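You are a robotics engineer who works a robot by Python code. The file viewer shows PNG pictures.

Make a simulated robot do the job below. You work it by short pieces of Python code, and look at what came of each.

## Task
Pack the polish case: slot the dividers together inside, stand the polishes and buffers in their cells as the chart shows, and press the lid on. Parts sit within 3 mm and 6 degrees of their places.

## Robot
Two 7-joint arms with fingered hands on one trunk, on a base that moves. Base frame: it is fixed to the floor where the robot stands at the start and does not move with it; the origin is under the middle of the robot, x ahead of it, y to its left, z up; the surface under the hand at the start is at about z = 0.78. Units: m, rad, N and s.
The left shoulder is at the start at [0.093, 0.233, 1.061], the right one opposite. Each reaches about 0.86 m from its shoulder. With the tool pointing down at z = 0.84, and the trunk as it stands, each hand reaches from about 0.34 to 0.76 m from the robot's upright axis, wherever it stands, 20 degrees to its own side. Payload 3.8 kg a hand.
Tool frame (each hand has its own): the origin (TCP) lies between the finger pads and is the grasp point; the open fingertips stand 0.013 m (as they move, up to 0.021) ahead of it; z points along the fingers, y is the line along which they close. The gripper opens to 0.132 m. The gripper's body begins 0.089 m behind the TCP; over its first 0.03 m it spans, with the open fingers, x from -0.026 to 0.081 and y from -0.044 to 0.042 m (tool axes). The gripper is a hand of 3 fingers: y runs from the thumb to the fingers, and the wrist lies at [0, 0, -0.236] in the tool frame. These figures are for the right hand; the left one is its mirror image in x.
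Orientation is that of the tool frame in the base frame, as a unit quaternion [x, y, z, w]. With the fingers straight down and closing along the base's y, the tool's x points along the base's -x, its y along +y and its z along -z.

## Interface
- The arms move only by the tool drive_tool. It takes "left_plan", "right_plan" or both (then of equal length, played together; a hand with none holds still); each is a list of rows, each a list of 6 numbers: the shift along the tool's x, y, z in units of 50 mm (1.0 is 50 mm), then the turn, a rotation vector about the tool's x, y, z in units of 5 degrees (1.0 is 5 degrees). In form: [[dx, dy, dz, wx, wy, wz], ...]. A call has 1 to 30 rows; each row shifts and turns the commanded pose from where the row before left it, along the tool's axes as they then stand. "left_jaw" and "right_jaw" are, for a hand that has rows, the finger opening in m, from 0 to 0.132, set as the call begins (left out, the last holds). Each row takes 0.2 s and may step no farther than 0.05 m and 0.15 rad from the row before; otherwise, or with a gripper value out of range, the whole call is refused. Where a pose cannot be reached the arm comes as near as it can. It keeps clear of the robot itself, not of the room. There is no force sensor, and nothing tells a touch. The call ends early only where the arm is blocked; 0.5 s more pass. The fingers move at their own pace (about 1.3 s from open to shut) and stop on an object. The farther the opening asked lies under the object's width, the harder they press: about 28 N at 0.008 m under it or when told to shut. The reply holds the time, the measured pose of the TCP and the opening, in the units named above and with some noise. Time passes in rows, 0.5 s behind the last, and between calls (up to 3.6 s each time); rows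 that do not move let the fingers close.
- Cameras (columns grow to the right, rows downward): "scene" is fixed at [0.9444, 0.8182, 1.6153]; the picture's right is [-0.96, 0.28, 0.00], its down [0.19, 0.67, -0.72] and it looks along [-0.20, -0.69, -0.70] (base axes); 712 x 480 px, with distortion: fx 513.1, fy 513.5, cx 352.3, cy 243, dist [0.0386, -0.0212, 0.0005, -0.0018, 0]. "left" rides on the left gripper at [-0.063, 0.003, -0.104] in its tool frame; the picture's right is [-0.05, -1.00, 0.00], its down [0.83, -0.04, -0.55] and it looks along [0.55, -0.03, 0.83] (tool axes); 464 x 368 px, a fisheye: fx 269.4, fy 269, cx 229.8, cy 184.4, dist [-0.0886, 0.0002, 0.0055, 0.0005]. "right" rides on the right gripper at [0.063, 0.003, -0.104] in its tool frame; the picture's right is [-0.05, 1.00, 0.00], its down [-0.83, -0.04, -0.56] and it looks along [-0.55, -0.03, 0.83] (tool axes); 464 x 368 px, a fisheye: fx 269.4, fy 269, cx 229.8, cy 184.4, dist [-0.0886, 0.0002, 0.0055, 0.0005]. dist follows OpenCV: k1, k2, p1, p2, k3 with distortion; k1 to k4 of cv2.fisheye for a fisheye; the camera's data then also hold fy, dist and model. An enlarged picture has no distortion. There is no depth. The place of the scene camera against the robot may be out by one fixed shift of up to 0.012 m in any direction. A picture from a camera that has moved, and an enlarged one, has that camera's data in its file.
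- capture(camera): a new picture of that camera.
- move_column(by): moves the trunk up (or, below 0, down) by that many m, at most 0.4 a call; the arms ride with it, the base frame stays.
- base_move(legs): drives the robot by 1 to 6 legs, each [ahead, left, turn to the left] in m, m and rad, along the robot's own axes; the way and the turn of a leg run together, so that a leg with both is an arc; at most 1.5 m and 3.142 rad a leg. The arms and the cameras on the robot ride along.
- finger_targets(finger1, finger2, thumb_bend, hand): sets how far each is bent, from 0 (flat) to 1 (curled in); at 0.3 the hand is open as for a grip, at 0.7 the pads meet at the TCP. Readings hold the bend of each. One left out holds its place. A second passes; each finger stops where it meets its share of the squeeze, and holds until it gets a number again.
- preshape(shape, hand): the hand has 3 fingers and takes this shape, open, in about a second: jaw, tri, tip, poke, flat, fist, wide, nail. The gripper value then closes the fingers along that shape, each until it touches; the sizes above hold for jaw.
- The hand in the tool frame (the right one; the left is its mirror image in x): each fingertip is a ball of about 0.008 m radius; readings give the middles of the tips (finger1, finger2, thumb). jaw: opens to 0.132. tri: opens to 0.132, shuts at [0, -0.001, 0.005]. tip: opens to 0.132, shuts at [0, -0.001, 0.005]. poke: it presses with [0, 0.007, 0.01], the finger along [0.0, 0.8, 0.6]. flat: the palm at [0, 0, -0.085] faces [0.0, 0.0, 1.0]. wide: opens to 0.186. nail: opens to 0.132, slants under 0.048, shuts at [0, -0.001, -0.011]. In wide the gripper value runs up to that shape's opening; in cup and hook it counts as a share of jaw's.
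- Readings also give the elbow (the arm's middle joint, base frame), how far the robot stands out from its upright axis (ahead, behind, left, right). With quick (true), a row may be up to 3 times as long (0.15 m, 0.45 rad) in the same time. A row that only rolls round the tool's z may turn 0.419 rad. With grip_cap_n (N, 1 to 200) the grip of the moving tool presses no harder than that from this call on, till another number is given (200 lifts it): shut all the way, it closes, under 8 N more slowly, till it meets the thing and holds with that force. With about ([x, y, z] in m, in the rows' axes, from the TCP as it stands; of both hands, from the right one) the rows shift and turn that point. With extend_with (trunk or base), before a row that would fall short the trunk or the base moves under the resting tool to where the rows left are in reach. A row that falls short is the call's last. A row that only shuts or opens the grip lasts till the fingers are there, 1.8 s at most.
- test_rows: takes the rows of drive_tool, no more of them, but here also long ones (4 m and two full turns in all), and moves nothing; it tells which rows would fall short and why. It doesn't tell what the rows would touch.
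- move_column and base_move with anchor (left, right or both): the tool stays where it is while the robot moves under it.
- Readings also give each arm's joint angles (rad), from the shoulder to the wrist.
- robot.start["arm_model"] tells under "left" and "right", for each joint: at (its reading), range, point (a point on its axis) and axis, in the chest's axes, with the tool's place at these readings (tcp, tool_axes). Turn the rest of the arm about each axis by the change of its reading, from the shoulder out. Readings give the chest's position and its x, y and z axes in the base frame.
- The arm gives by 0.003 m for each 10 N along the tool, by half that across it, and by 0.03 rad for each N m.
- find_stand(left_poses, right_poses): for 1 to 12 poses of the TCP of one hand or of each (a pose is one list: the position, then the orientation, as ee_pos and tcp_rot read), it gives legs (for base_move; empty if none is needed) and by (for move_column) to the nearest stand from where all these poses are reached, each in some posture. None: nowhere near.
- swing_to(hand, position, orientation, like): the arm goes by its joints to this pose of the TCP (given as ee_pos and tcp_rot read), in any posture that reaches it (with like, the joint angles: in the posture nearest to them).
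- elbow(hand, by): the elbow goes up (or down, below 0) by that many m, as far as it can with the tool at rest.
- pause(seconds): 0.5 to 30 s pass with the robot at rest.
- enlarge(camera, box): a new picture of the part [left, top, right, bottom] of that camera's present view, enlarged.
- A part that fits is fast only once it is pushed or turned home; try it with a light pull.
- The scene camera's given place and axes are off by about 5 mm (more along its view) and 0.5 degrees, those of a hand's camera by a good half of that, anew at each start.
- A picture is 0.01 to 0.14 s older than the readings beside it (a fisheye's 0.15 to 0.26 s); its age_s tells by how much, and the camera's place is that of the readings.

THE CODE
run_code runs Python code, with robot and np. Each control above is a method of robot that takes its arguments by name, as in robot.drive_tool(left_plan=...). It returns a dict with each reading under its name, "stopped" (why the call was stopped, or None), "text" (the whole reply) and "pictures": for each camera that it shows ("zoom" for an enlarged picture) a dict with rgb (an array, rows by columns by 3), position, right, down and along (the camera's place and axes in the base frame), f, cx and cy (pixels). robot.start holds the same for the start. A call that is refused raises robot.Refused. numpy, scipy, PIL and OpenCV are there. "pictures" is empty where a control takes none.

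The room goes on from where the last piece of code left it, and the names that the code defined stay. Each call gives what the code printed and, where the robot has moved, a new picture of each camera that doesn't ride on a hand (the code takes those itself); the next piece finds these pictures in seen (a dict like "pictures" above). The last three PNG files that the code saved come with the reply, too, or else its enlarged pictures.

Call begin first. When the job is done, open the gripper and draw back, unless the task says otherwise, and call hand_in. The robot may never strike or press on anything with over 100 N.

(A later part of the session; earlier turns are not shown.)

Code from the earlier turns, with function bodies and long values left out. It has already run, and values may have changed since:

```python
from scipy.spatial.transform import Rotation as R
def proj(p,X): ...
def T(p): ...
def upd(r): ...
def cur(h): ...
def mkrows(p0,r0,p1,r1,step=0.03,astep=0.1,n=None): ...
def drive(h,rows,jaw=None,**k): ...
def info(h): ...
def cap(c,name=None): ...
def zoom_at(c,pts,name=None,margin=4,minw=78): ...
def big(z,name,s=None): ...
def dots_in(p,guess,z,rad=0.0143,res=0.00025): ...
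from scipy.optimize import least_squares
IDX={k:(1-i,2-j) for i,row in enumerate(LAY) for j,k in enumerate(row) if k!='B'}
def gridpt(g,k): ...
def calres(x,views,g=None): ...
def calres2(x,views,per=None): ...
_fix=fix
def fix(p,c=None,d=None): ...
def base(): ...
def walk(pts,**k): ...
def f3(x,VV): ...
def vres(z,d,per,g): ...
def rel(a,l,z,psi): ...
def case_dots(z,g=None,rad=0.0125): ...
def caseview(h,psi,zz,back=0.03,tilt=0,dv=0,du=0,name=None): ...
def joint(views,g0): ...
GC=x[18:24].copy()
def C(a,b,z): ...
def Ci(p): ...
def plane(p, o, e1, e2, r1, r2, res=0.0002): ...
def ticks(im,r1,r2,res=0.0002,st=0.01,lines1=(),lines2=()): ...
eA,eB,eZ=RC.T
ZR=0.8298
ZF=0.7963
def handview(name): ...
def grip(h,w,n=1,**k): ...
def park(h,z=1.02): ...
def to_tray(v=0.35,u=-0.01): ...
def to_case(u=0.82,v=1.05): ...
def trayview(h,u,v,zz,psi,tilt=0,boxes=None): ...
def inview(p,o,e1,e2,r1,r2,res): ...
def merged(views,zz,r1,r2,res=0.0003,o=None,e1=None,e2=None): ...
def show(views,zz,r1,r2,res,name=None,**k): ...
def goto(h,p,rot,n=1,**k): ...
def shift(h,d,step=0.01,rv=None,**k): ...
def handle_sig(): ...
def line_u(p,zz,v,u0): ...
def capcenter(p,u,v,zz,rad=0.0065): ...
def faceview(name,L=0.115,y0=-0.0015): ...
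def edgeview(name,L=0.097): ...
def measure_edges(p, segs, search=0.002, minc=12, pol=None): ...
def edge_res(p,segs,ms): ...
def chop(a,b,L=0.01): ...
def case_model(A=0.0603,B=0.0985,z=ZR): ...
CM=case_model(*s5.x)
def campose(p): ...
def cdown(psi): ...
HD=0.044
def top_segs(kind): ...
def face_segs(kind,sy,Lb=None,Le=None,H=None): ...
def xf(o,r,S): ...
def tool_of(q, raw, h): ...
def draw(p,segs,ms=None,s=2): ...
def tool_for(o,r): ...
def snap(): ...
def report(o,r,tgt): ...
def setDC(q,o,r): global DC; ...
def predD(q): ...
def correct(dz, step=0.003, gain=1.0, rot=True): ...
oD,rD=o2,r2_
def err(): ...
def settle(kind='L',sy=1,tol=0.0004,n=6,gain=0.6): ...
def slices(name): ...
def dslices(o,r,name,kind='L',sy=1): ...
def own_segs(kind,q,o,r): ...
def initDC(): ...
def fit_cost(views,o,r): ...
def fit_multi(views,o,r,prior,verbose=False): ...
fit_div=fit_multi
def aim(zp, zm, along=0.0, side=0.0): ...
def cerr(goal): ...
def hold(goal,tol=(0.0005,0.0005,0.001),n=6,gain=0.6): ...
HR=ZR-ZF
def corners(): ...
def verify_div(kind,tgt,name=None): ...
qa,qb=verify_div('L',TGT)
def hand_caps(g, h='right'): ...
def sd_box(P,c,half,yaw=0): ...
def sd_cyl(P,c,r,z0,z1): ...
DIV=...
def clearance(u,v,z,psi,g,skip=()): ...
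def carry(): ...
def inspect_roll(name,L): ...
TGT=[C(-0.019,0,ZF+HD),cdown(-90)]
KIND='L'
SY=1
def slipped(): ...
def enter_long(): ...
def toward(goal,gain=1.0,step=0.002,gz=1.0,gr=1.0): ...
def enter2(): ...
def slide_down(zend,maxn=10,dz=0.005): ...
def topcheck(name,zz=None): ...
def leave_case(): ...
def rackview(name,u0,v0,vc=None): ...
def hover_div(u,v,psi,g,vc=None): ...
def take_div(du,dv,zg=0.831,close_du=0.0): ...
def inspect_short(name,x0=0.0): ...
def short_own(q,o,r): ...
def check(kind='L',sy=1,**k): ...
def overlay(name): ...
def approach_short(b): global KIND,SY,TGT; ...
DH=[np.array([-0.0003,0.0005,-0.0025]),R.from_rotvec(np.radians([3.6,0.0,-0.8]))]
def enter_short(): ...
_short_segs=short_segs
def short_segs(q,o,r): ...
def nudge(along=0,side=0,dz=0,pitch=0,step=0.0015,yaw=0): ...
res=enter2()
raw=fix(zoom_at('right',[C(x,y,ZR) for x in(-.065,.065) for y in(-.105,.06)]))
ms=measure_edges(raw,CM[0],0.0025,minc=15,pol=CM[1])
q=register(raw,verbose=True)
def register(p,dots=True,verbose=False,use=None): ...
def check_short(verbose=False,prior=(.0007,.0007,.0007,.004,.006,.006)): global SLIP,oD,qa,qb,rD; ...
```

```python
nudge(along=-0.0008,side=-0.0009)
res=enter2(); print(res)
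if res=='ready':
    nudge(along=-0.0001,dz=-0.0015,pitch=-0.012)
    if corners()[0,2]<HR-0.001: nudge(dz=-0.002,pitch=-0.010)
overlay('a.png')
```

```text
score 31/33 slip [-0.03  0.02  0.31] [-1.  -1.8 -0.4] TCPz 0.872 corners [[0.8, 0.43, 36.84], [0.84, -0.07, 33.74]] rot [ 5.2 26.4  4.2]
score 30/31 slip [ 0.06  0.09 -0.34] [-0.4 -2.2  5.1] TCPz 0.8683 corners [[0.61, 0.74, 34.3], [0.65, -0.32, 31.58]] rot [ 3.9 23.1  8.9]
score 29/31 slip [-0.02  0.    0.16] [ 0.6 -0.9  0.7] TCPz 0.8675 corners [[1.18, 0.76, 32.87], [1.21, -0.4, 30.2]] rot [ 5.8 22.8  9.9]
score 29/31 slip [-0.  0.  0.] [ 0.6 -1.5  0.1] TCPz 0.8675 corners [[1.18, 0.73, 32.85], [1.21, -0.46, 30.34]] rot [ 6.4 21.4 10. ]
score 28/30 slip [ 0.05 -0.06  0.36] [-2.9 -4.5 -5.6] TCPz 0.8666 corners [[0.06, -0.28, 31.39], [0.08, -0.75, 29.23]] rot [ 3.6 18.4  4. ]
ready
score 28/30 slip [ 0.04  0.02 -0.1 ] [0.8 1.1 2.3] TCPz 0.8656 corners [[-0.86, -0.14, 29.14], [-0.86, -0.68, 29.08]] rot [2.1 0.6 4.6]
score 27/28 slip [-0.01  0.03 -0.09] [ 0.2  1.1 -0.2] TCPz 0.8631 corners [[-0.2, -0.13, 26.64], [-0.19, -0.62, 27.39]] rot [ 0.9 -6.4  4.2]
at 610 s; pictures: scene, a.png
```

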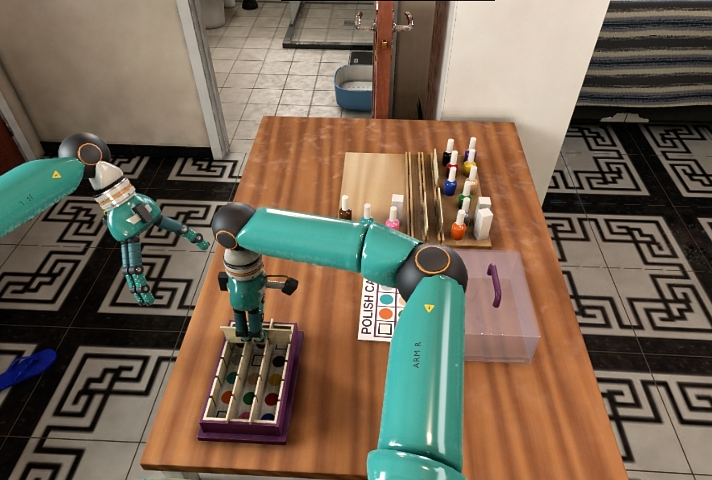

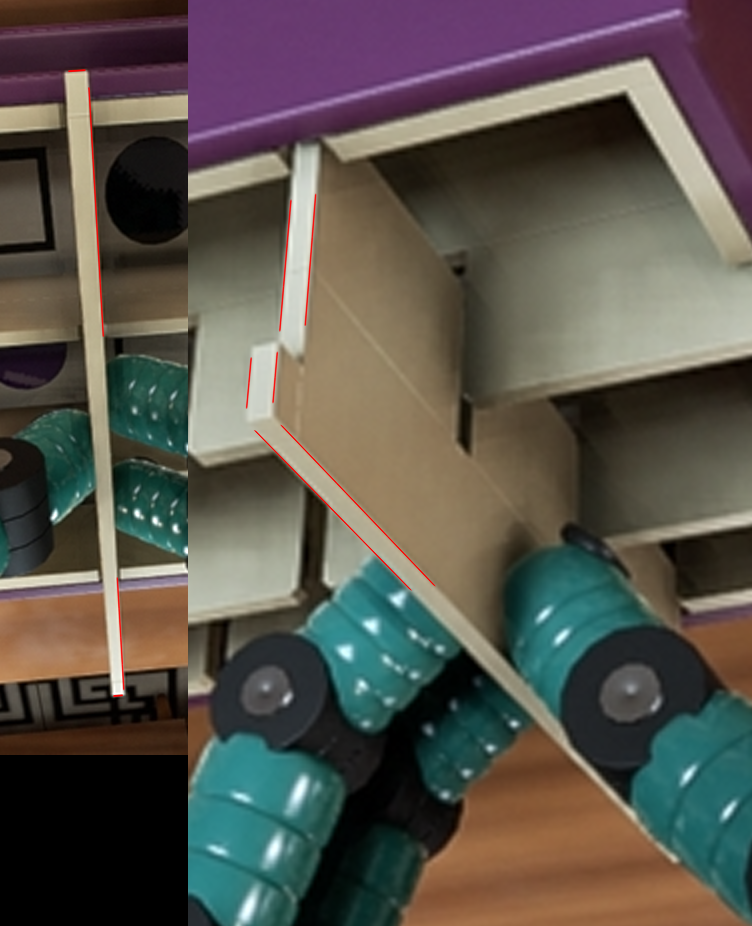

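```python
print(slide_down(0.0165,dz=0.003)); overlay('a.png')
```

```text
score 27/28 slip [-0.01  0.01 -0.04] [ 0.1 -0.4 -2. ] TCPz 0.862 corners [[-0.18, -0.32, 23.84], [-0.17, -0.61, 24.79]] rot [ 1.4 -8.1  2.5]
score 24/26 slip [ 0.01 -0.03 -0.01] [ 0.8 -0.8  2.2] TCPz 0.8572 corners [[0.34, -0.05, 21.54], [0.34, -0.59, 21.42]] rot [2.7 1.  4.6]
score 24/26 slip [-0.03  0.04 -0.05] [ 0.4  0.7 -0.9] TCPz 0.8534 corners [[0.38, -0.17, 18.02], [0.38, -0.58, 17.85]] rot [2.6 1.4 3.5]
score 24/26 slip [ 0.01 -0.02  0.03] [0.6 0.6 0.8] TCPz 0.8532 corners [[0.4, -0.09, 17.02], [0.4, -0.62, 16.73]] rot [3.9 2.5 4.5]
down
at 614 s; pictures: scene, a.png
```

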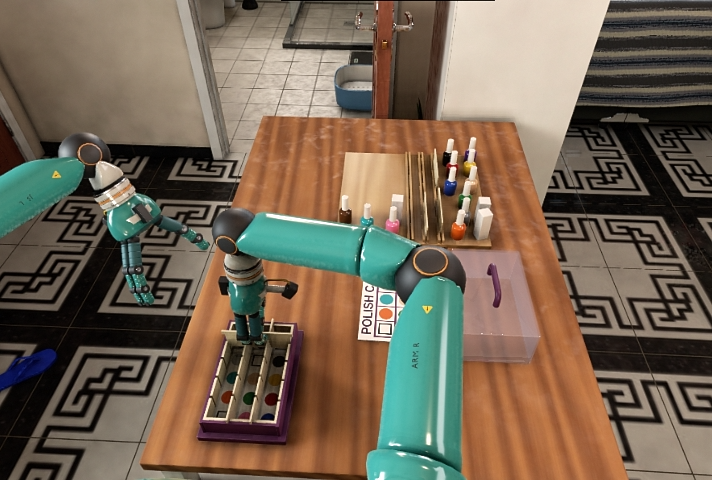

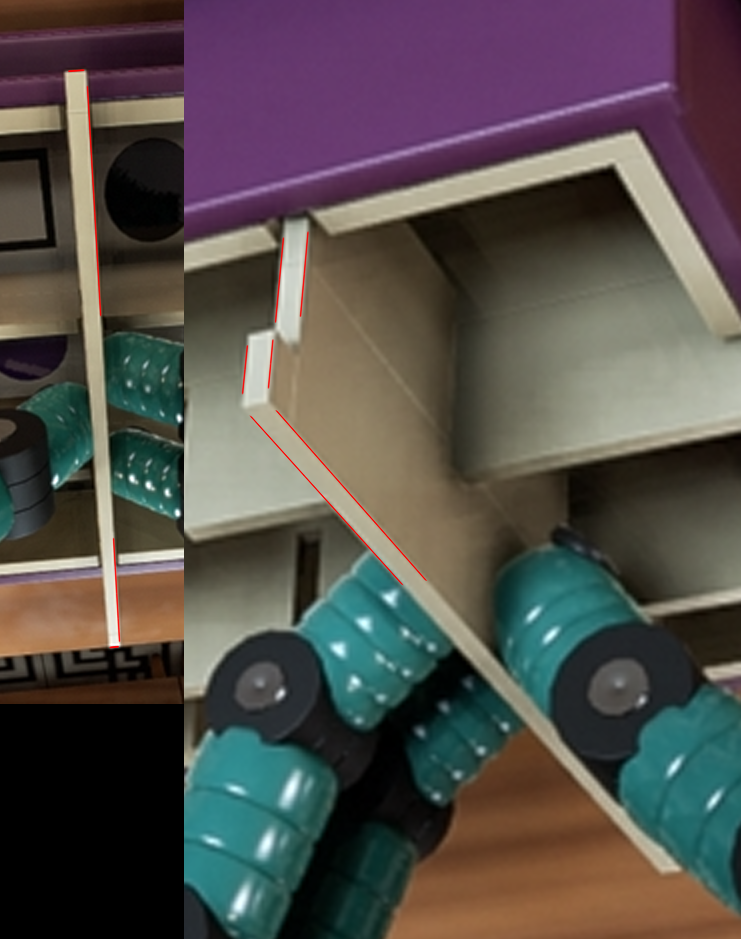

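```python
def short_state(name=None):
    upd(robot.pause(seconds=0.5))
    q=register(fix(zoom_at('left',[C(x,y,zz) for x in(-.06,.06) for y in(-.1,.1) for zz in(ZR,0.85)])))
    r1=(-.075,.075); r2=(0.815,0.87); b=Ci(TGT[0])[1]
    im=ticks(plane(q,C(0,b-0.0015,0),eA,eZ,r1,r2),r1,r2,lines1=(-.064,.064),lines2=(ZF+HD,))
    if name: big(im,name,1)
    return q
nudge(dz=-0.0015)
grip('right',0.009); shift('right',[0,0,0.02],step=0.005); shift('right',[0,0,0.05],step=0.015)
q=short_state('a.png'); big(q,'b.png')
```

```text
score 20/24 slip [-0.05 -0.    0.02] [ 0.7 -2.2 -1.4] TCPz 0.8509 corners [[0.26, 0.62, 14.95], [0.26, 0.27, 14.86]] rot [5.3 0.8 3. ]
at 619 s; pictures: scene, a.png, b.png
```

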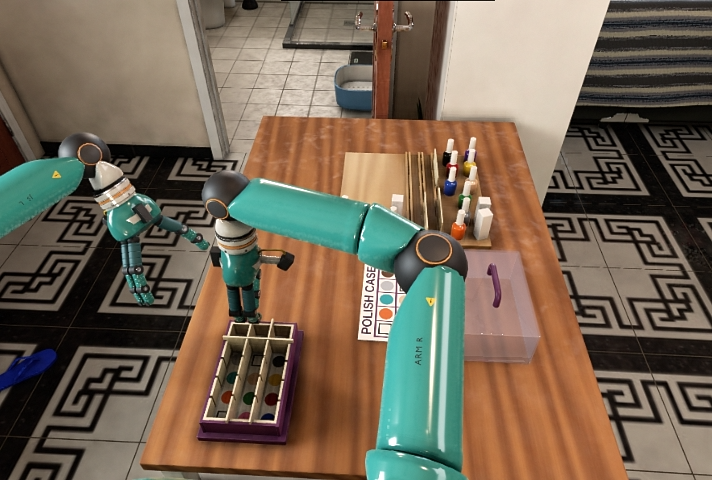

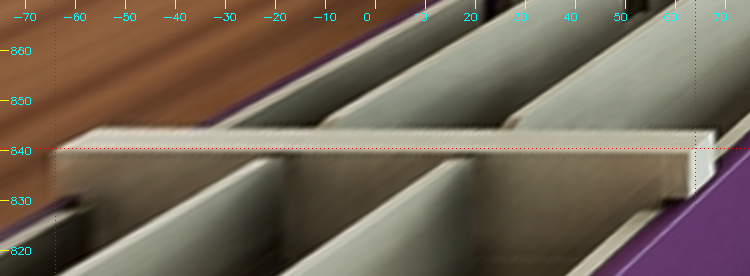

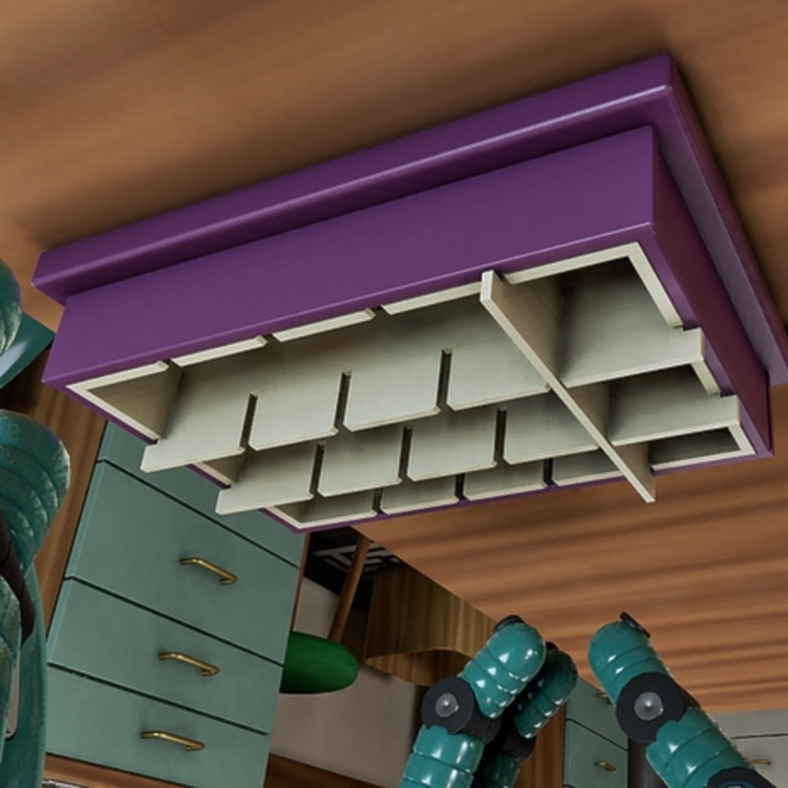

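```python
leave_case()
print(clearance(0.5028,0.1703,0.832,-90,0.010,['S3']))
z,us=hover_div(0.5028,0.1703,-90,0.010); info('right')
```

```text
go: off by [ 0.0014  0.0041 -0.0011] 0.003203337122261741
go: off by [-0.0003 -0.0045  0.0001] 0.010132492788398516
base [-0.106  0.368 -2.387] t 642.1
base [-0.009  0.352  0.191] t 643.6
[(3.3, 'S2'), (7.6, 'B3'), (26.6, 'grey')]
tcp [0.503  0.1695 0.8501] line [np.float64(0.5034000000000001), np.float64(0.5036), np.float64(0.5036)]
right T [0.503  0.1695 0.8501] yaw -89.88 z [-0.0023 -0.0033 -1.    ] gap 0.0093 q [2.286, 1.216, -1.742, 1.841, 1.838, -1.318, 1.044]
at 650 s; pictures: scene, a.png
```

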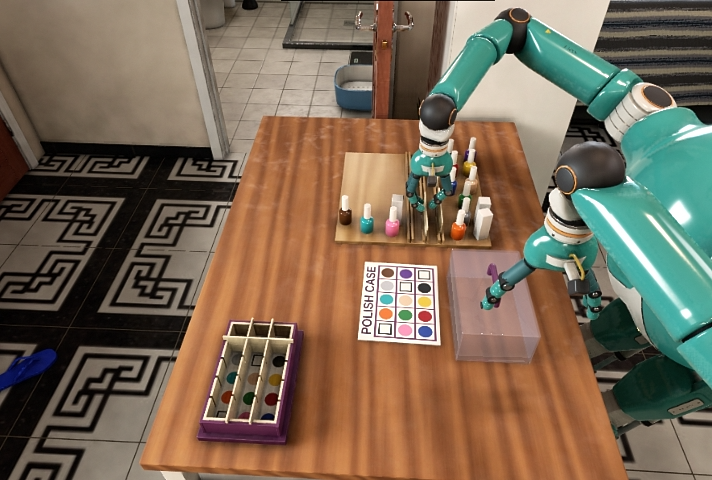

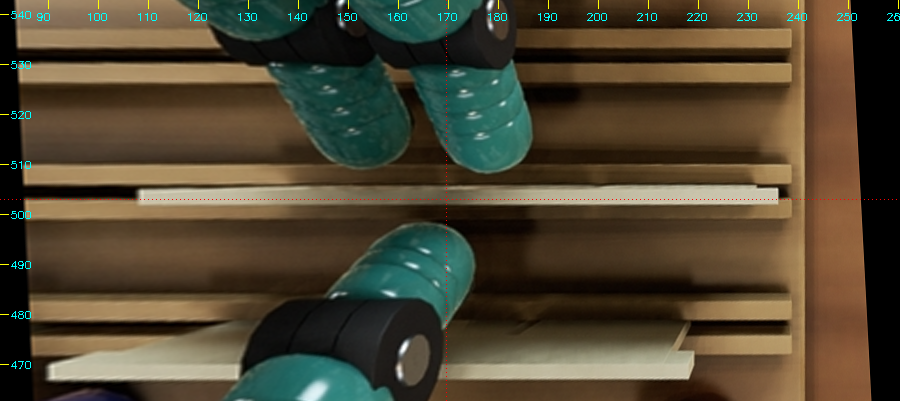

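```python
take_div(0.0007,0.0025,zg=0.832); cap('right','b.png'); del DIV['S3']
carry(); inspect_short('a.png')
```

```text
at [0.5049 0.1738 0.8311]
0.0006 [[0.0124, 0.0073, 0.004], [-0.0123, 0.0072, 0.0048], [0.0009, -0.0068, 0.0029]]
0.0007 [[0.0124, 0.0073, 0.004], [-0.0123, 0.0072, 0.0048], [0.0009, -0.0068, 0.0029]]
base [  0.815   1.119 -90.68 ] t 676.0
base [  0.815   1.051 -90.221] t 677.4
at 686 s; pictures: scene, b.png, a.png
```

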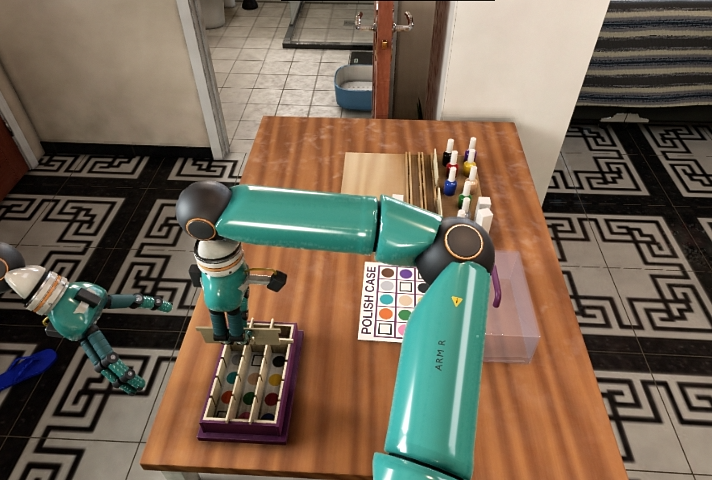

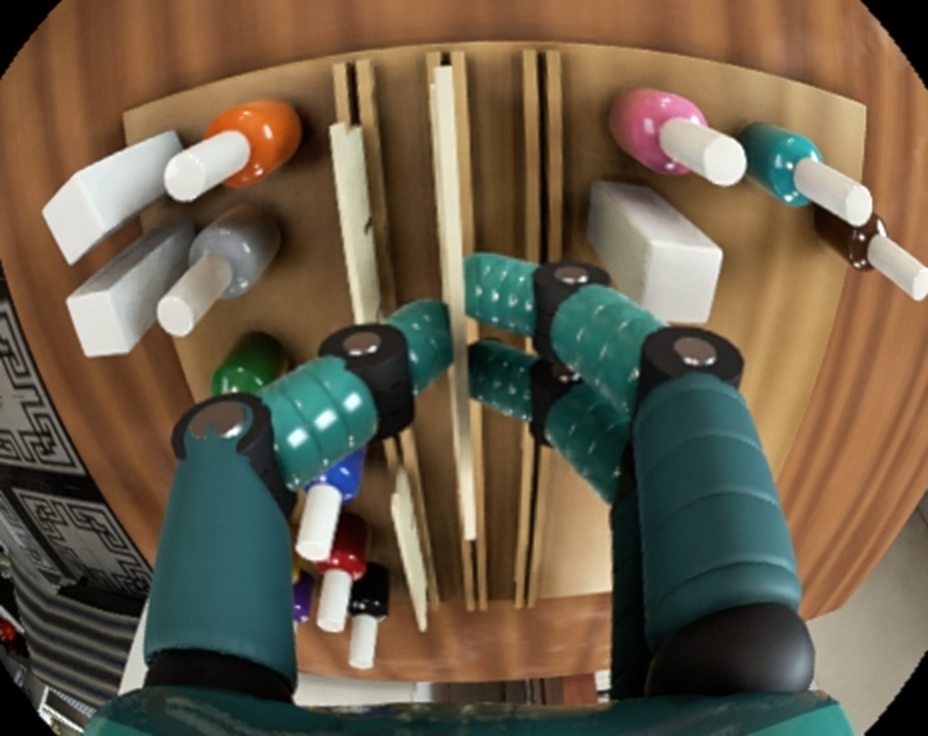

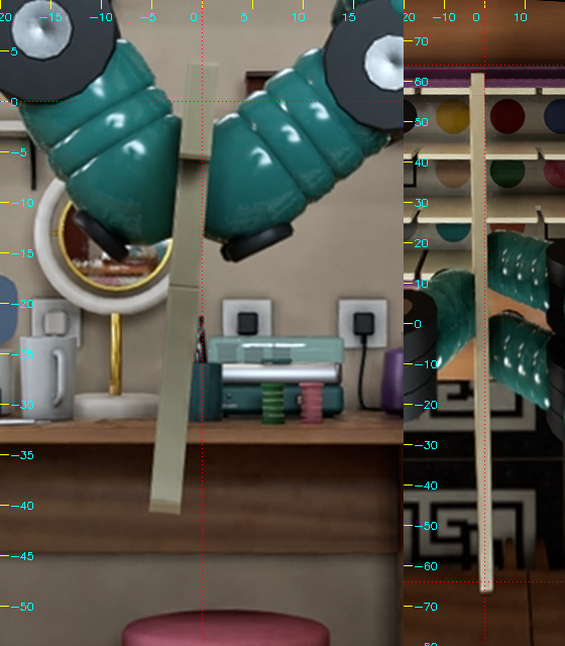

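```python
DH=[np.array([-0.002,-0.0003,-0.0035]),R.from_rotvec(np.radians([4.8,0.3,-0.8]))]
approach_short(-0.019)
```

```text
score 37/44 slip [0.84 0.55 0.83] [1.2 1.7 1.6] TCPz 0.8943 corners [[-0.53, 1.65, 57.3], [-0.53, 1.66, 58.03]] rot [ 3.8 -6.2 -0. ]
reg right 23 23 0 d [ 0.19  1.76  0.16 -1.13 -0.16 -0.01] med 2.2e-05
reg left 25 25 0 d [-0.49 -0.42  0.24  1.27 -0.04  2.67] med 1.1e-05
score 45/57 fit [ 0.   -0.01 -0.   -0.18 -0.02 -0.04]
   [-0.1 -0.1  0.1  0.3 -0.4 -0.3 -0.3 -0.2  0.6  0.6  0.6  0.6 -0.1 -0.1 -0.1 -0.1 -0.  -0.  -0.  -0.   0.  -0.1 -0.1 -0.1 -0.1]
   [-0.2 -0.2  0.  -0.1  0.1  0.   0.   0.  -0.  -0.  -0.  -0.  -0.  -0.1 -0.1 -0.3  0.1  0.   0.   0.1  0.1 -0.  -0.   0.  -0.  -0.  -0.2 -0.2 -0.2 -0.1 -0.1
 -0.2]
slip [ 0.   -0.04 -0.02] [-1.   0.4 -0.7] TCPz 0.8943 corners [[-0.54, 1.63, 57.35], [-0.54, 1.73, 58.04]] rot [ 2.9 -5.9 -0.8]
at 692 s; pictures: scene, a.png
```

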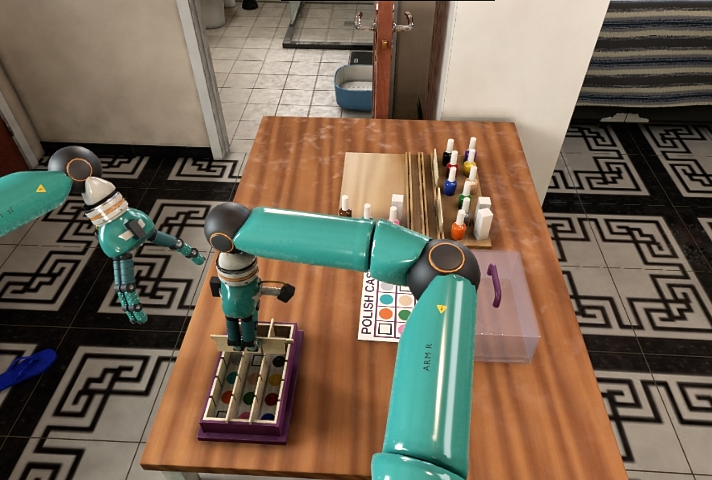

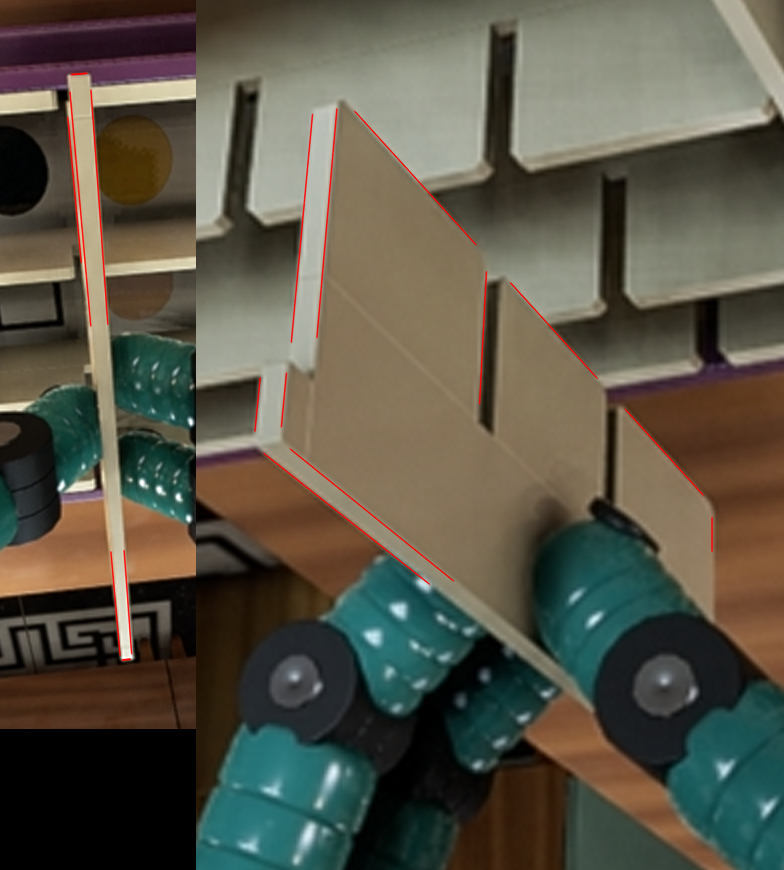

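```python
def slipped(): 
    b=abs(SLIP[1])>0.009 or abs(SLIP[0])>0.014 or abs(SLIP[2])>0.009
    if b: print('SLIP!')
    return b
def finish_short(zend=0.0155):
    nudge(along=-0.0001,dz=-0.0015,pitch=-0.012)
    if slipped(): return 'slip levelling'
    if corners()[0,2]>HR-0.001:
        nudge(dz=-0.0015,pitch=-0.005)
        if slipped() or corners()[0,2]>HR-0.001: return 'second corner not in'
    return slide_down(zend,dz=0.003)
res=enter_short(); print(res)
if res=='ready': print(finish_short())
overlay('a.png')
```

```text
score 44/57 slip [0.03 0.05 0.05] [ 0.4 -0.1 -0.7] TCPz 0.8843 corners [[0.66, 0.33, 50.43], [0.74, -0.06, 46.25]] rot [ 4.5 35.6  3.2]
score 45/56 slip [-0.04  0.01 -0.06] [ 0.4 -1.5  1.5] TCPz 0.8809 corners [[1.27, -0.03, 47.74], [1.34, -0.61, 43.65]] rot [ 4.4 34.8  4.8]
score 39/50 slip [-0.    0.    0.02] [0.  0.6 0.4] TCPz 0.8785 corners [[1.43, -0.14, 44.89], [1.51, -0.76, 40.76]] rot [ 4.6 35.1  5.2]
score 41/49 slip [0.04 0.01 0.02] [-0.1 -1.5 -0.3] TCPz 0.876 corners [[0.35, 0.94, 41.95], [0.42, 0.35, 37.92]] rot [ 3.7 34.3  4.9]
score 39/46 slip [-0.07  0.04 -0.06] [ 0.2 -0.3 -0.5] TCPz 0.8718 corners [[1.36, 0.6, 38.28], [1.42, 0.04, 34.35]] rot [ 3.1 33.5  4.7]
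score 35/44 slip [ 0.03 -0.02  0.2 ] [-1.  -0.4  1.3] TCPz 0.8707 corners [[1.22, -0.11, 37.14], [1.29, -0.79, 33.19]] rot [ 4.4 33.6  5.7]
score 35/44 slip [-0.02 -0.01  0.01] [-0.2 -0.8  0. ] TCPz 0.8707 corners [[1.21, -0.11, 37.1], [1.27, -0.8, 33.24]] rot [ 4.2 32.9  5.8]
score 35/44 slip [ 0.   -0.    0.02] [-0.4 -0.3  0.1] TCPz 0.8707 corners [[1.23, -0.11, 37.08], [1.29, -0.82, 33.26]] rot [ 3.8 32.5  6. ]
score 36/44 slip [ 0.01  0.02 -0.06] [ 2.5  0.4 -0.4] TCPz 0.8715 corners [[1.29, 0.72, 37.08], [1.36, 0.08, 33.23]] rot [ 5.9 32.7  5.4]
score 37/44 slip [-0.05  0.02  0.01] [ 0.6  0.7 -0.3] TCPz 0.8686 corners [[1.32, 0.68, 34.96], [1.38, 0.06, 31.13]] rot [ 5.7 32.6  5.2]
score 37/44 slip [0.05 0.01 0.02] [-2.8 -0.4 -2. ] TCPz 0.8681 corners [[0.21, -0.19, 34.84], [0.27, -0.53, 31.02]] rot [ 2.6 32.5  2.9]
ready
score 37/44 slip [-0.06 -0.02 -0.09] [-0.8  0.7 -0.4] TCPz 0.8676 corners [[-0.3, -0.29, 33.19], [-0.26, -0.55, 30.27]] rot [ 1.6 24.8  2.2]
score 35/43 slip [0.11 0.01 0.  ] [0.7 0.3 1.8] TCPz 0.8657 corners [[0.34, -0.02, 30.32], [0.36, -0.52, 28.32]] rot [ 2.3 17.   4.3]
score 30/41 slip [-0.09 -0.04  0.1 ] [ 0.5 -1.   1.2] TCPz 0.8618 corners [[-0.24, 0.22, 26.76], [-0.24, -0.44, 25.95]] rot [3.1 6.9 5.6]
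score 33/41 slip [ 0.05  0.04 -0.02] [-0.6 -1.4 -0.9] TCPz 0.859 corners [[0.36, 0.17, 23.33], [0.36, -0.37, 22.74]] rot [1.3 5.  4.6]
score 32/39 slip [-0.03  0.08 -0.26] [-2.4  1.  -1.8] TCPz 0.8559 corners [[0.46, -0.12, 21.01], [0.46, -0.42, 20.27]] rot [-3.8  6.3  2.5]
score 24/26 slip [-0.04  0.04  0.09] [1.2 1.3 2.1] TCPz 0.8541 corners [[-0.29, 0.13, 17.8], [-0.29, -0.42, 18.11]] rot [-2.6 -2.6  4.7]
score 29/39 slip [ 0.06 -0.13  0.15] [-0.5  1.5 -2. ] TCPz 0.8523 corners [[-0.19, 0.73, 16.8], [-0.19, 0.44, 16.66]] rot [0.4 1.2 2.4]
score 20/24 slip [-0.04 -0.    0.17] [ 1.  -1.9  0.3] TCPz 0.8513 corners [[0.18, 0.75, 16.3], [0.18, 0.37, 16.35]] rot [ 1.2 -0.5  3.2]
score 28/37 slip [0.04 0.01 0.18] [-1.8  1.5 -0.8] TCPz 0.8511 corners [[-0.17, 0.84, 16.1], [-0.17, 0.52, 15.93]] rot [-0.2  1.4  2.8]
down
at 716 s; pictures: scene, a.png
```

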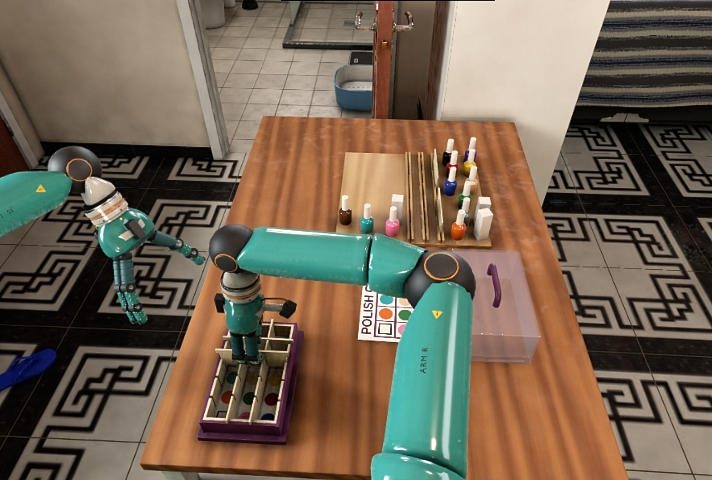

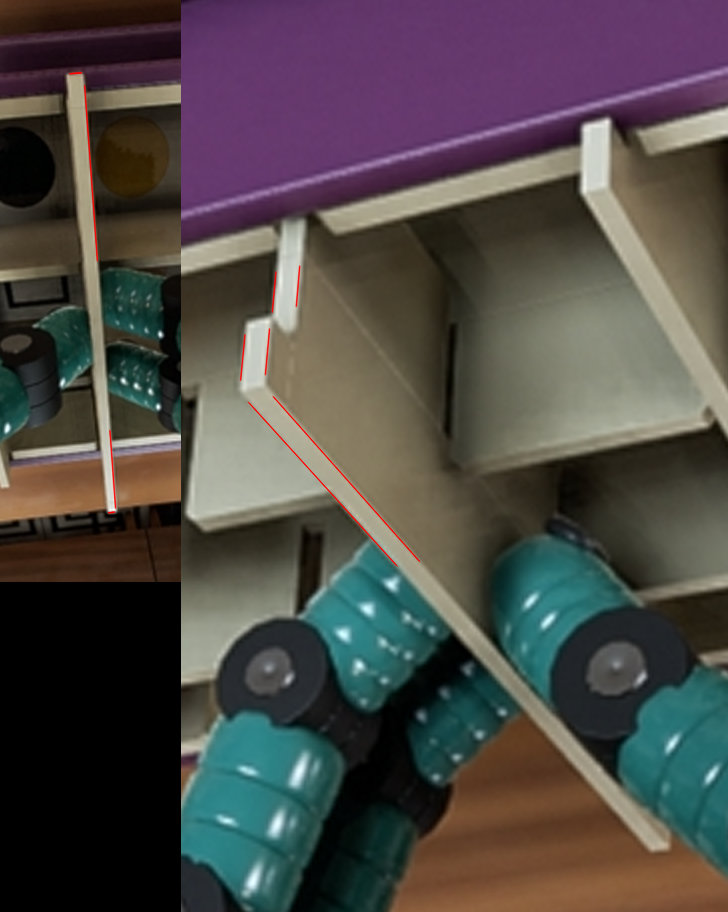

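```python
shift('right',[0,0,0.002])
grip('right',0.009); shift('right',[0,0,0.02],step=0.005); shift('right',[0,0,0.05],step=0.015)
q=short_state(); big(q,'b.png')
leave_case()
for v in(0.1527,0.149,0.146): print(v,clearance(0.4705,v,0.832,-90,0.013,['S2']))
z,us=hover_div(0.4705,0.148,-90,0.013,vc=0.1527); info('right')
```

```text
base [-0.074  0.351  0.764] t 742.8
base [-0.011  0.352 -0.038] t 744.1
0.1527 [(3.6, 'grey'), (29.3, 'B1'), (31.8, 'green')]
0.149 [(6.5, 'grey'), (28.5, 'green'), (29.7, 'B1')]
0.146 [(9.0, 'grey'), (25.8, 'green'), (30.3, 'B1')]
tcp [0.4705 0.1495 0.8521] line [np.float64(0.4673), np.float64(0.46749999999999997), np.float64(0.46749999999999997)]
right T [0.4705 0.1495 0.8521] yaw -89.72 z [ 0.0016 -0.0012 -1.    ] gap 0.0138 q [2.283, 1.319, -1.723, 1.984, 1.812, -1.325, 1.08]
at 751 s; pictures: scene, b.png, a.png
```

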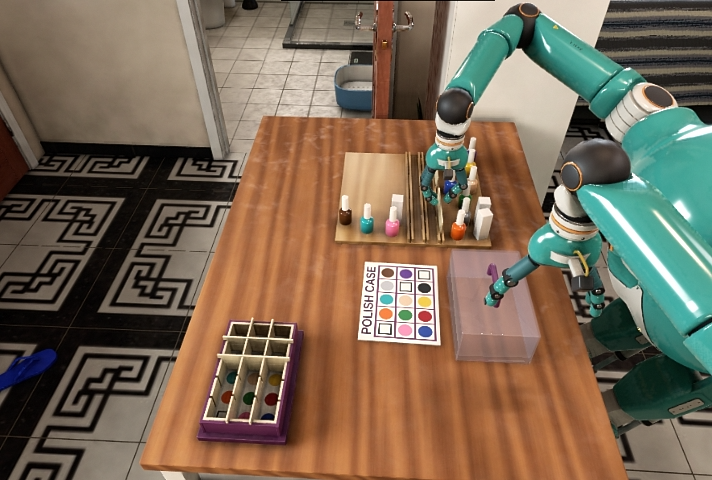

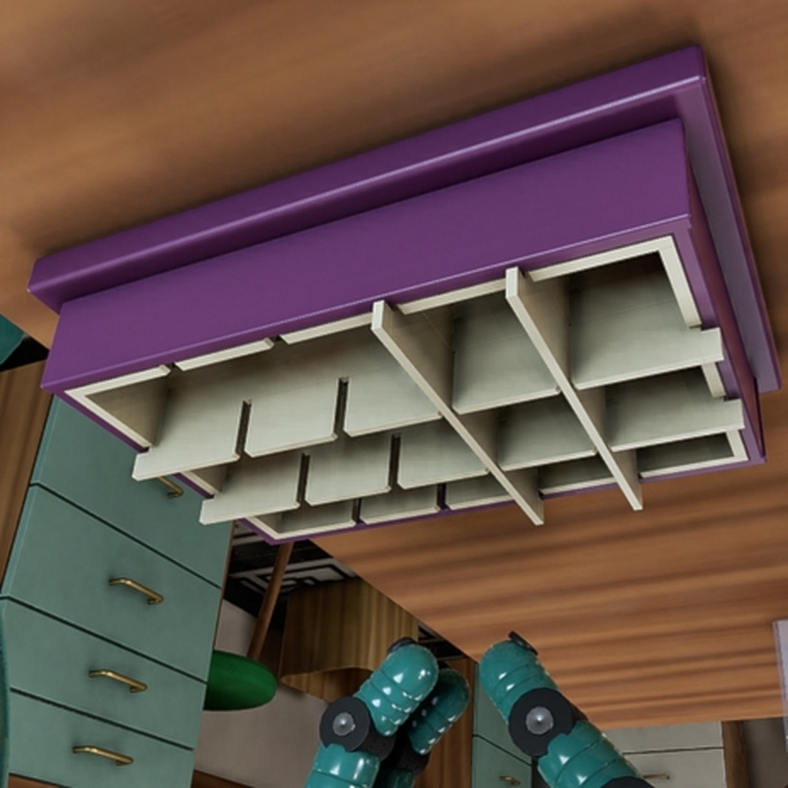

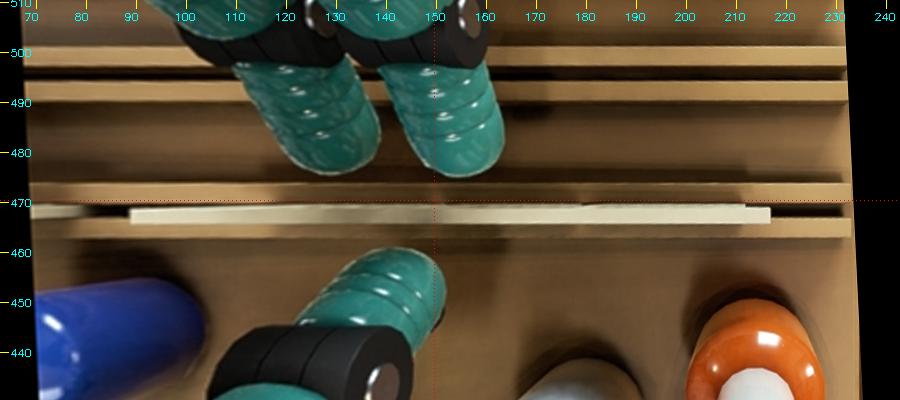

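```python
take_div(-0.0005,0.0,zg=0.832); cap('right','b.png'); del DIV['S2']
carry(); inspect_short('a.png',0.003)
```

```text
at [0.469  0.1489 0.8314]
0.0014 [[0.0121, 0.008, 0.0035], [-0.0127, 0.0085, 0.0056], [0.0007, -0.0061, 0.0028]]
0.0013 [[0.0121, 0.008, 0.0035], [-0.0127, 0.0085, 0.0056], [0.0007, -0.0061, 0.0028]]
base [  0.808   1.118 -89.19 ] t 776.9
base [  0.818   1.05  -89.992] t 778.3
at 786 s; pictures: scene, b.png, a.png
```

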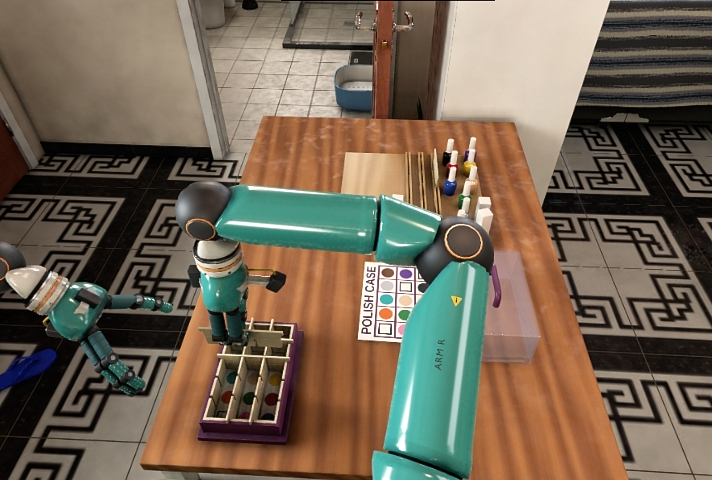

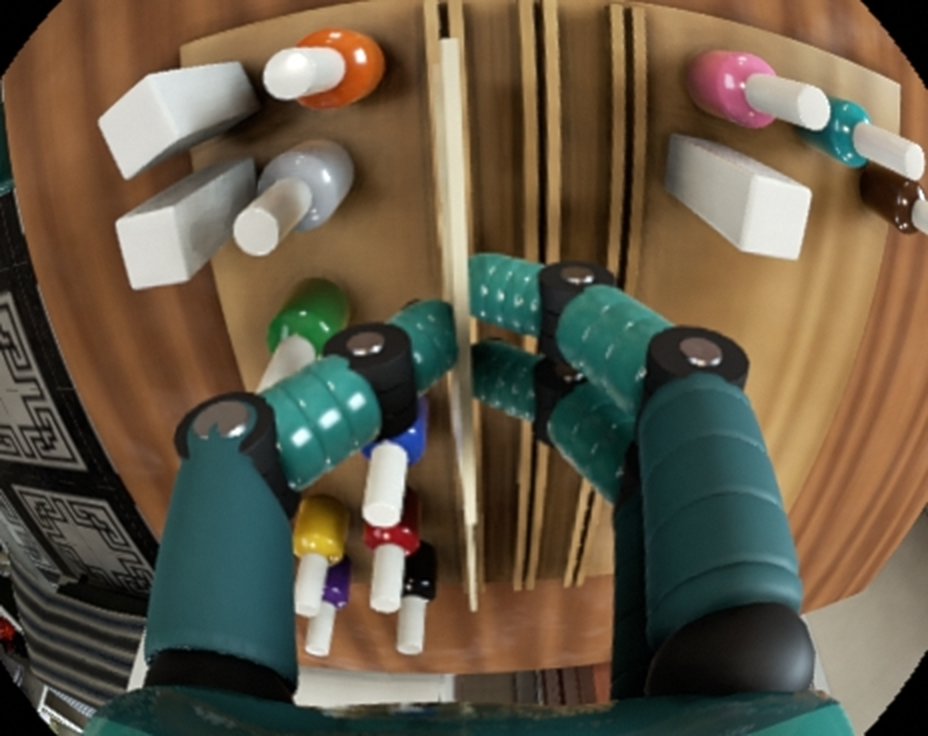

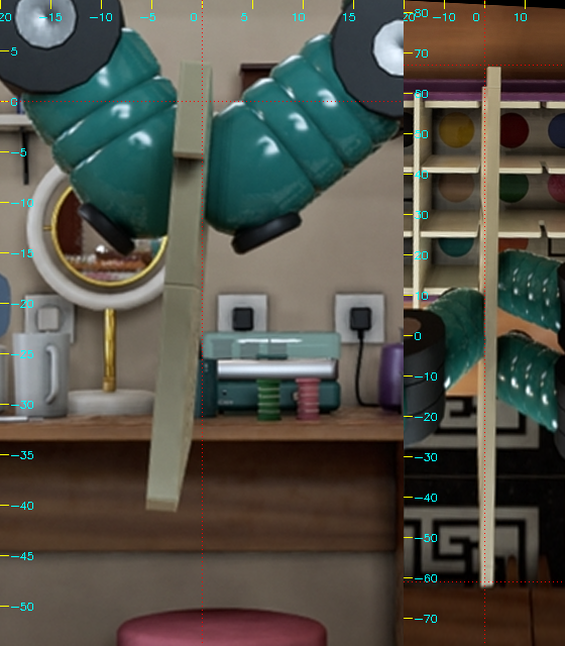

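```python
DH=[np.array([0.0025,0.0012,-0.003]),R.from_rotvec(np.radians([4.4,0.3,0.7]))]
approach_short(0.019)
```

```text
score 44/57 slip [ 2.07 -0.74 -0.51] [ 7.8 -4.3  5. ] TCPz 0.8929 corners [[-0.33, 0.87, 56.02], [-0.32, -0.42, 56.2]] rot [ 1.4 -1.5 11. ]
reg right 22 23 1 d [ 0.2   1.04  0.78 -0.9  -0.2   0.09] med 1.8e-05
reg left 25 25 0 d [-0.84  0.79  0.01 -1.87 -0.1  -0.7 ] med 2e-05
score 45/57 fit [-0.    0.01 -0.    0.41  0.15  0.01]
   [-0.1  0.2  0.5  1.  -0.4 -0.3 -0.3 -0.2 -0.1 -0.   0.4 -0.1 -0.1 -0.1  0.  -0.1 -0.  -0.   0.   0.  -0.  -0.1 -0.  -0.1]
   [-0.2 -0.2 -0.  -0.1  0.   0.   0.   0.  -0.  -0.  -0.  -0.  -0.  -0.1 -0.1 -0.3  0.   0.1  0.   0.1  0.1 -0.1 -0.1 -0.1  0.   0.1 -0.2 -0.2 -0.2 -0.2 -0.1
 -0.2]
slip [-0.01  0.08 -0.02] [3.  0.8 0.1] TCPz 0.8929 corners [[-0.27, 0.81, 56.08], [-0.26, -0.51, 56.17]] rot [ 4.4 -0.7 11.2]
at 792 s; pictures: scene, a.png
```

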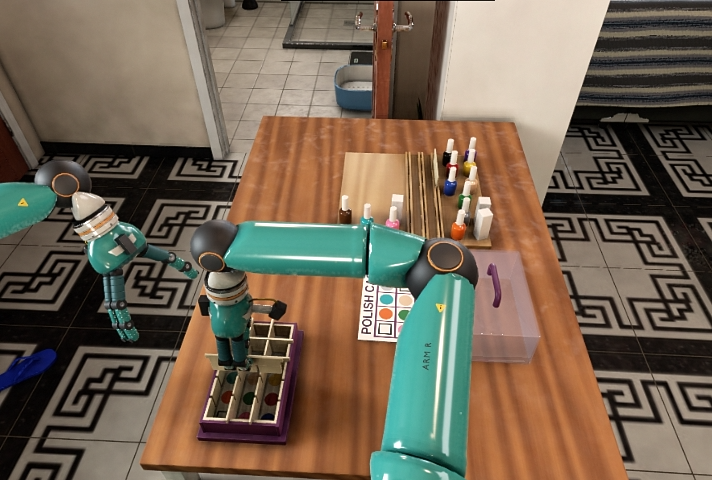

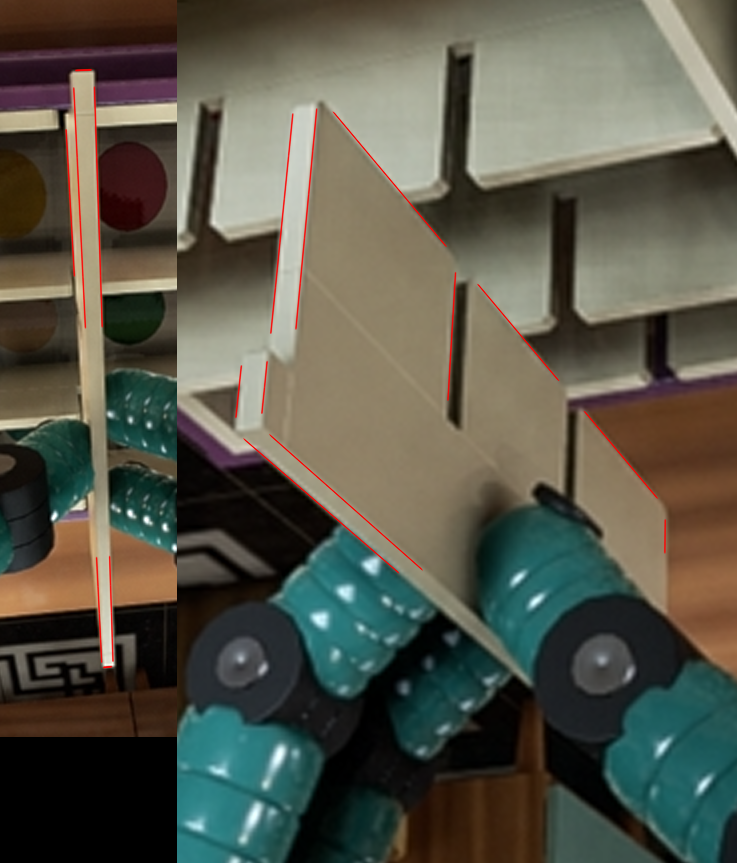

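```python
res=enter_short(); print(res)
if res=='ready': print(finish_short(0.0178))
overlay('a.png')
```

```text
score 45/57 slip [-0.09  0.06 -0.09] [ 0.4  0.7 -1.6] TCPz 0.8852 corners [[1.07, -1.35, 51.05], [1.14, -0.5, 47.05]] rot [ 4.3 33.9 -7.3]
score 44/57 slip [-0.01 -0.06  0.01] [-0.5 -0.8  1. ] TCPz 0.8853 corners [[0.93, -0.58, 51.03], [0.99, -0.78, 47.31]] rot [ 5.5 31.7  1.6]
score 44/57 slip [ 0.02 -0.02  0.1 ] [-0.   0.3  0.2] TCPz 0.8852 corners [[1.02, -0.6, 50.86], [1.08, -0.87, 47.11]] rot [ 5.4 31.9  2.2]
score 43/57 slip [-0.05  0.04 -0.12] [-0.3  0.7 -0.9] TCPz 0.8857 corners [[1.07, 0.28, 51.05], [1.14, 0.15, 47.14]] rot [ 3.8 33.2  1.1]
score 46/56 slip [-0.01 -0.01  0.05] [-0.1 -0.4 -0.3] TCPz 0.8816 corners [[1.16, 0.14, 47.55], [1.22, 0.04, 43.79]] rot [ 3.1 32.   0.8]
score 40/50 slip [ 0.01  0.02 -0.  ] [0.3 0.6 0.4] TCPz 0.8813 corners [[1.08, -0.0, 45.37], [1.15, -0.15, 41.39]] rot [ 3.2 33.9  1.2]
score 40/49 slip [ 0.02 -0.05  0.03] [-1.2 -1.   1.7] TCPz 0.8772 corners [[1.09, 0.09, 42.25], [1.15, -0.27, 38.54]] rot [ 4.3 31.6  3. ]
score 42/49 slip [-0.01  0.03 -0.  ] [ 0.4 -0.5 -1.4] TCPz 0.8755 corners [[1.06, -0.17, 39.5], [1.12, -0.35, 35.84]] rot [ 2.6 31.1  1.5]
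score 41/46 slip [-0.01  0.02  0.01] [ 0.2 -1.  -0.5] TCPz 0.8724 corners [[1.07, -0.3, 37.37], [1.13, -0.42, 33.78]] rot [ 1.8 30.5  0.9]
score 37/44 slip [ 0.08 -0.02  0.08] [ 0.  -0.4  1.1] TCPz 0.87 corners [[1.15, -0.21, 35.15], [1.2, -0.47, 31.61]] rot [ 3.7 30.1  2.2]
score 38/44 slip [-0.01  0.02  0.09] [2.  0.4 0.8] TCPz 0.8681 corners [[1.22, 0.63, 33.66], [1.28, 0.27, 30.14]] rot [ 6.  29.9  2.9]
score 38/44 slip [-0.    0.01  0.04] [-0.1 -0.3  0.3] TCPz 0.8681 corners [[1.24, 0.64, 33.64], [1.29, 0.26, 30.16]] rot [ 6.  29.6  3.2]
score 39/44 slip [ 0.03 -0.02 -0.11] [-1.5 -0.4 -0.8] TCPz 0.869 corners [[0.13, -0.27, 33.63], [0.19, -0.54, 30.11]] rot [ 3.9 30.   2.2]
ready
score 38/43 slip [0.01 0.02 0.07] [-1.  -2.  -0.8] TCPz 0.8672 corners [[0.56, -0.5, 31.41], [0.58, -0.65, 29.28]] rot [ 2.4 18.1  1.3]
score 36/41 slip [ 0.01 -0.01 -0.03] [ 3.   2.2 -0.7] TCPz 0.8637 corners [[-0.41, 0.39, 27.05], [-0.4, 0.28, 25.57]] rot [ 4.9 12.5  0.9]
score 36/41 slip [-0.05 -0.03  0.05] [-2.6 -0.3  0.5] TCPz 0.861 corners [[0.01, 0.35, 24.16], [0.01, 0.25, 23.88]] rot [0.9 2.4 0.9]
score 34/39 slip [ 0.1  -0.02 -0.  ] [-2.7  1.1 -0. ] TCPz 0.8575 corners [[-0.57, -0.49, 20.59], [-0.56, -0.63, 19.98]] rot [-1.8  5.1  1.2]
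score 33/39 slip [-0.08 -0.02  0.07] [0.7 0.4 0.5] TCPz 0.8558 corners [[-0.54, -0.4, 18.47], [-0.54, -0.63, 18.06]] rot [-0.2  3.5  2. ]
down
at 814 s; pictures: scene, a.png
```

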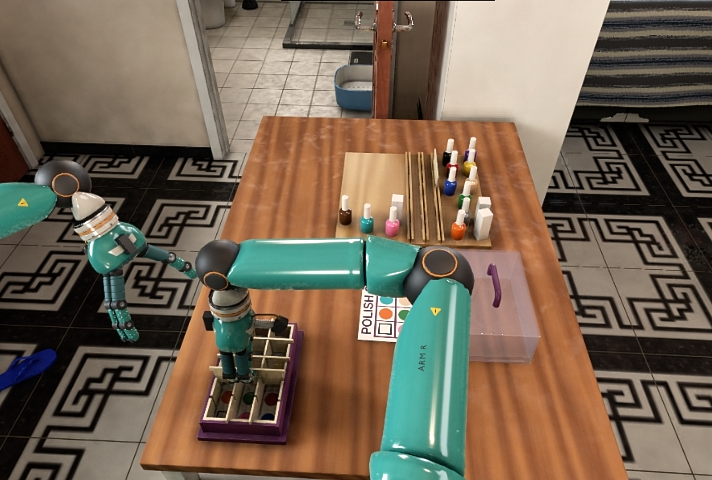

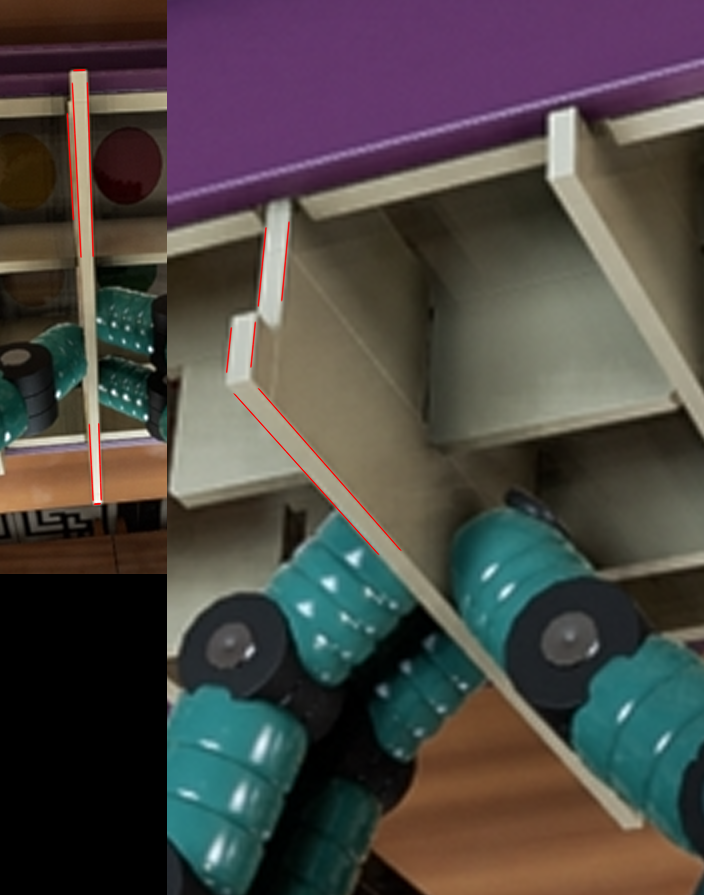

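```python
grip('right',0.009); shift('right',[0,0,0.02],step=0.005); shift('right',[0,0,0.05],step=0.015)
q=short_state(); big(q,'b.png')
leave_case()
print(clearance(0.4685,0.006,0.832,-90,0.011,['S1']))
z,us=hover_div(0.469,0.006,-90,0.011,vc=-0.0153); info('right')
```

```text
base [-0.097  0.369 -1.126] t 840.8
base [-0.012  0.348 -0.267] t 842.3
[(7.4, 'red'), (25.0, 'blue'), (38.1, 'beige')]
tcp [0.4682 0.0061 0.8493] line [np.float64(0.46659999999999996), np.float64(0.4668), np.float64(0.4668)]
right T [0.4682 0.0061 0.8493] yaw -89.78 z [-0.0054  0.0062 -1.    ] gap 0.0099 q [2.201, 1.641, -1.738, 1.934, 1.796, -1.36, 0.703]
at 849 s; pictures: scene, b.png, a.png
```

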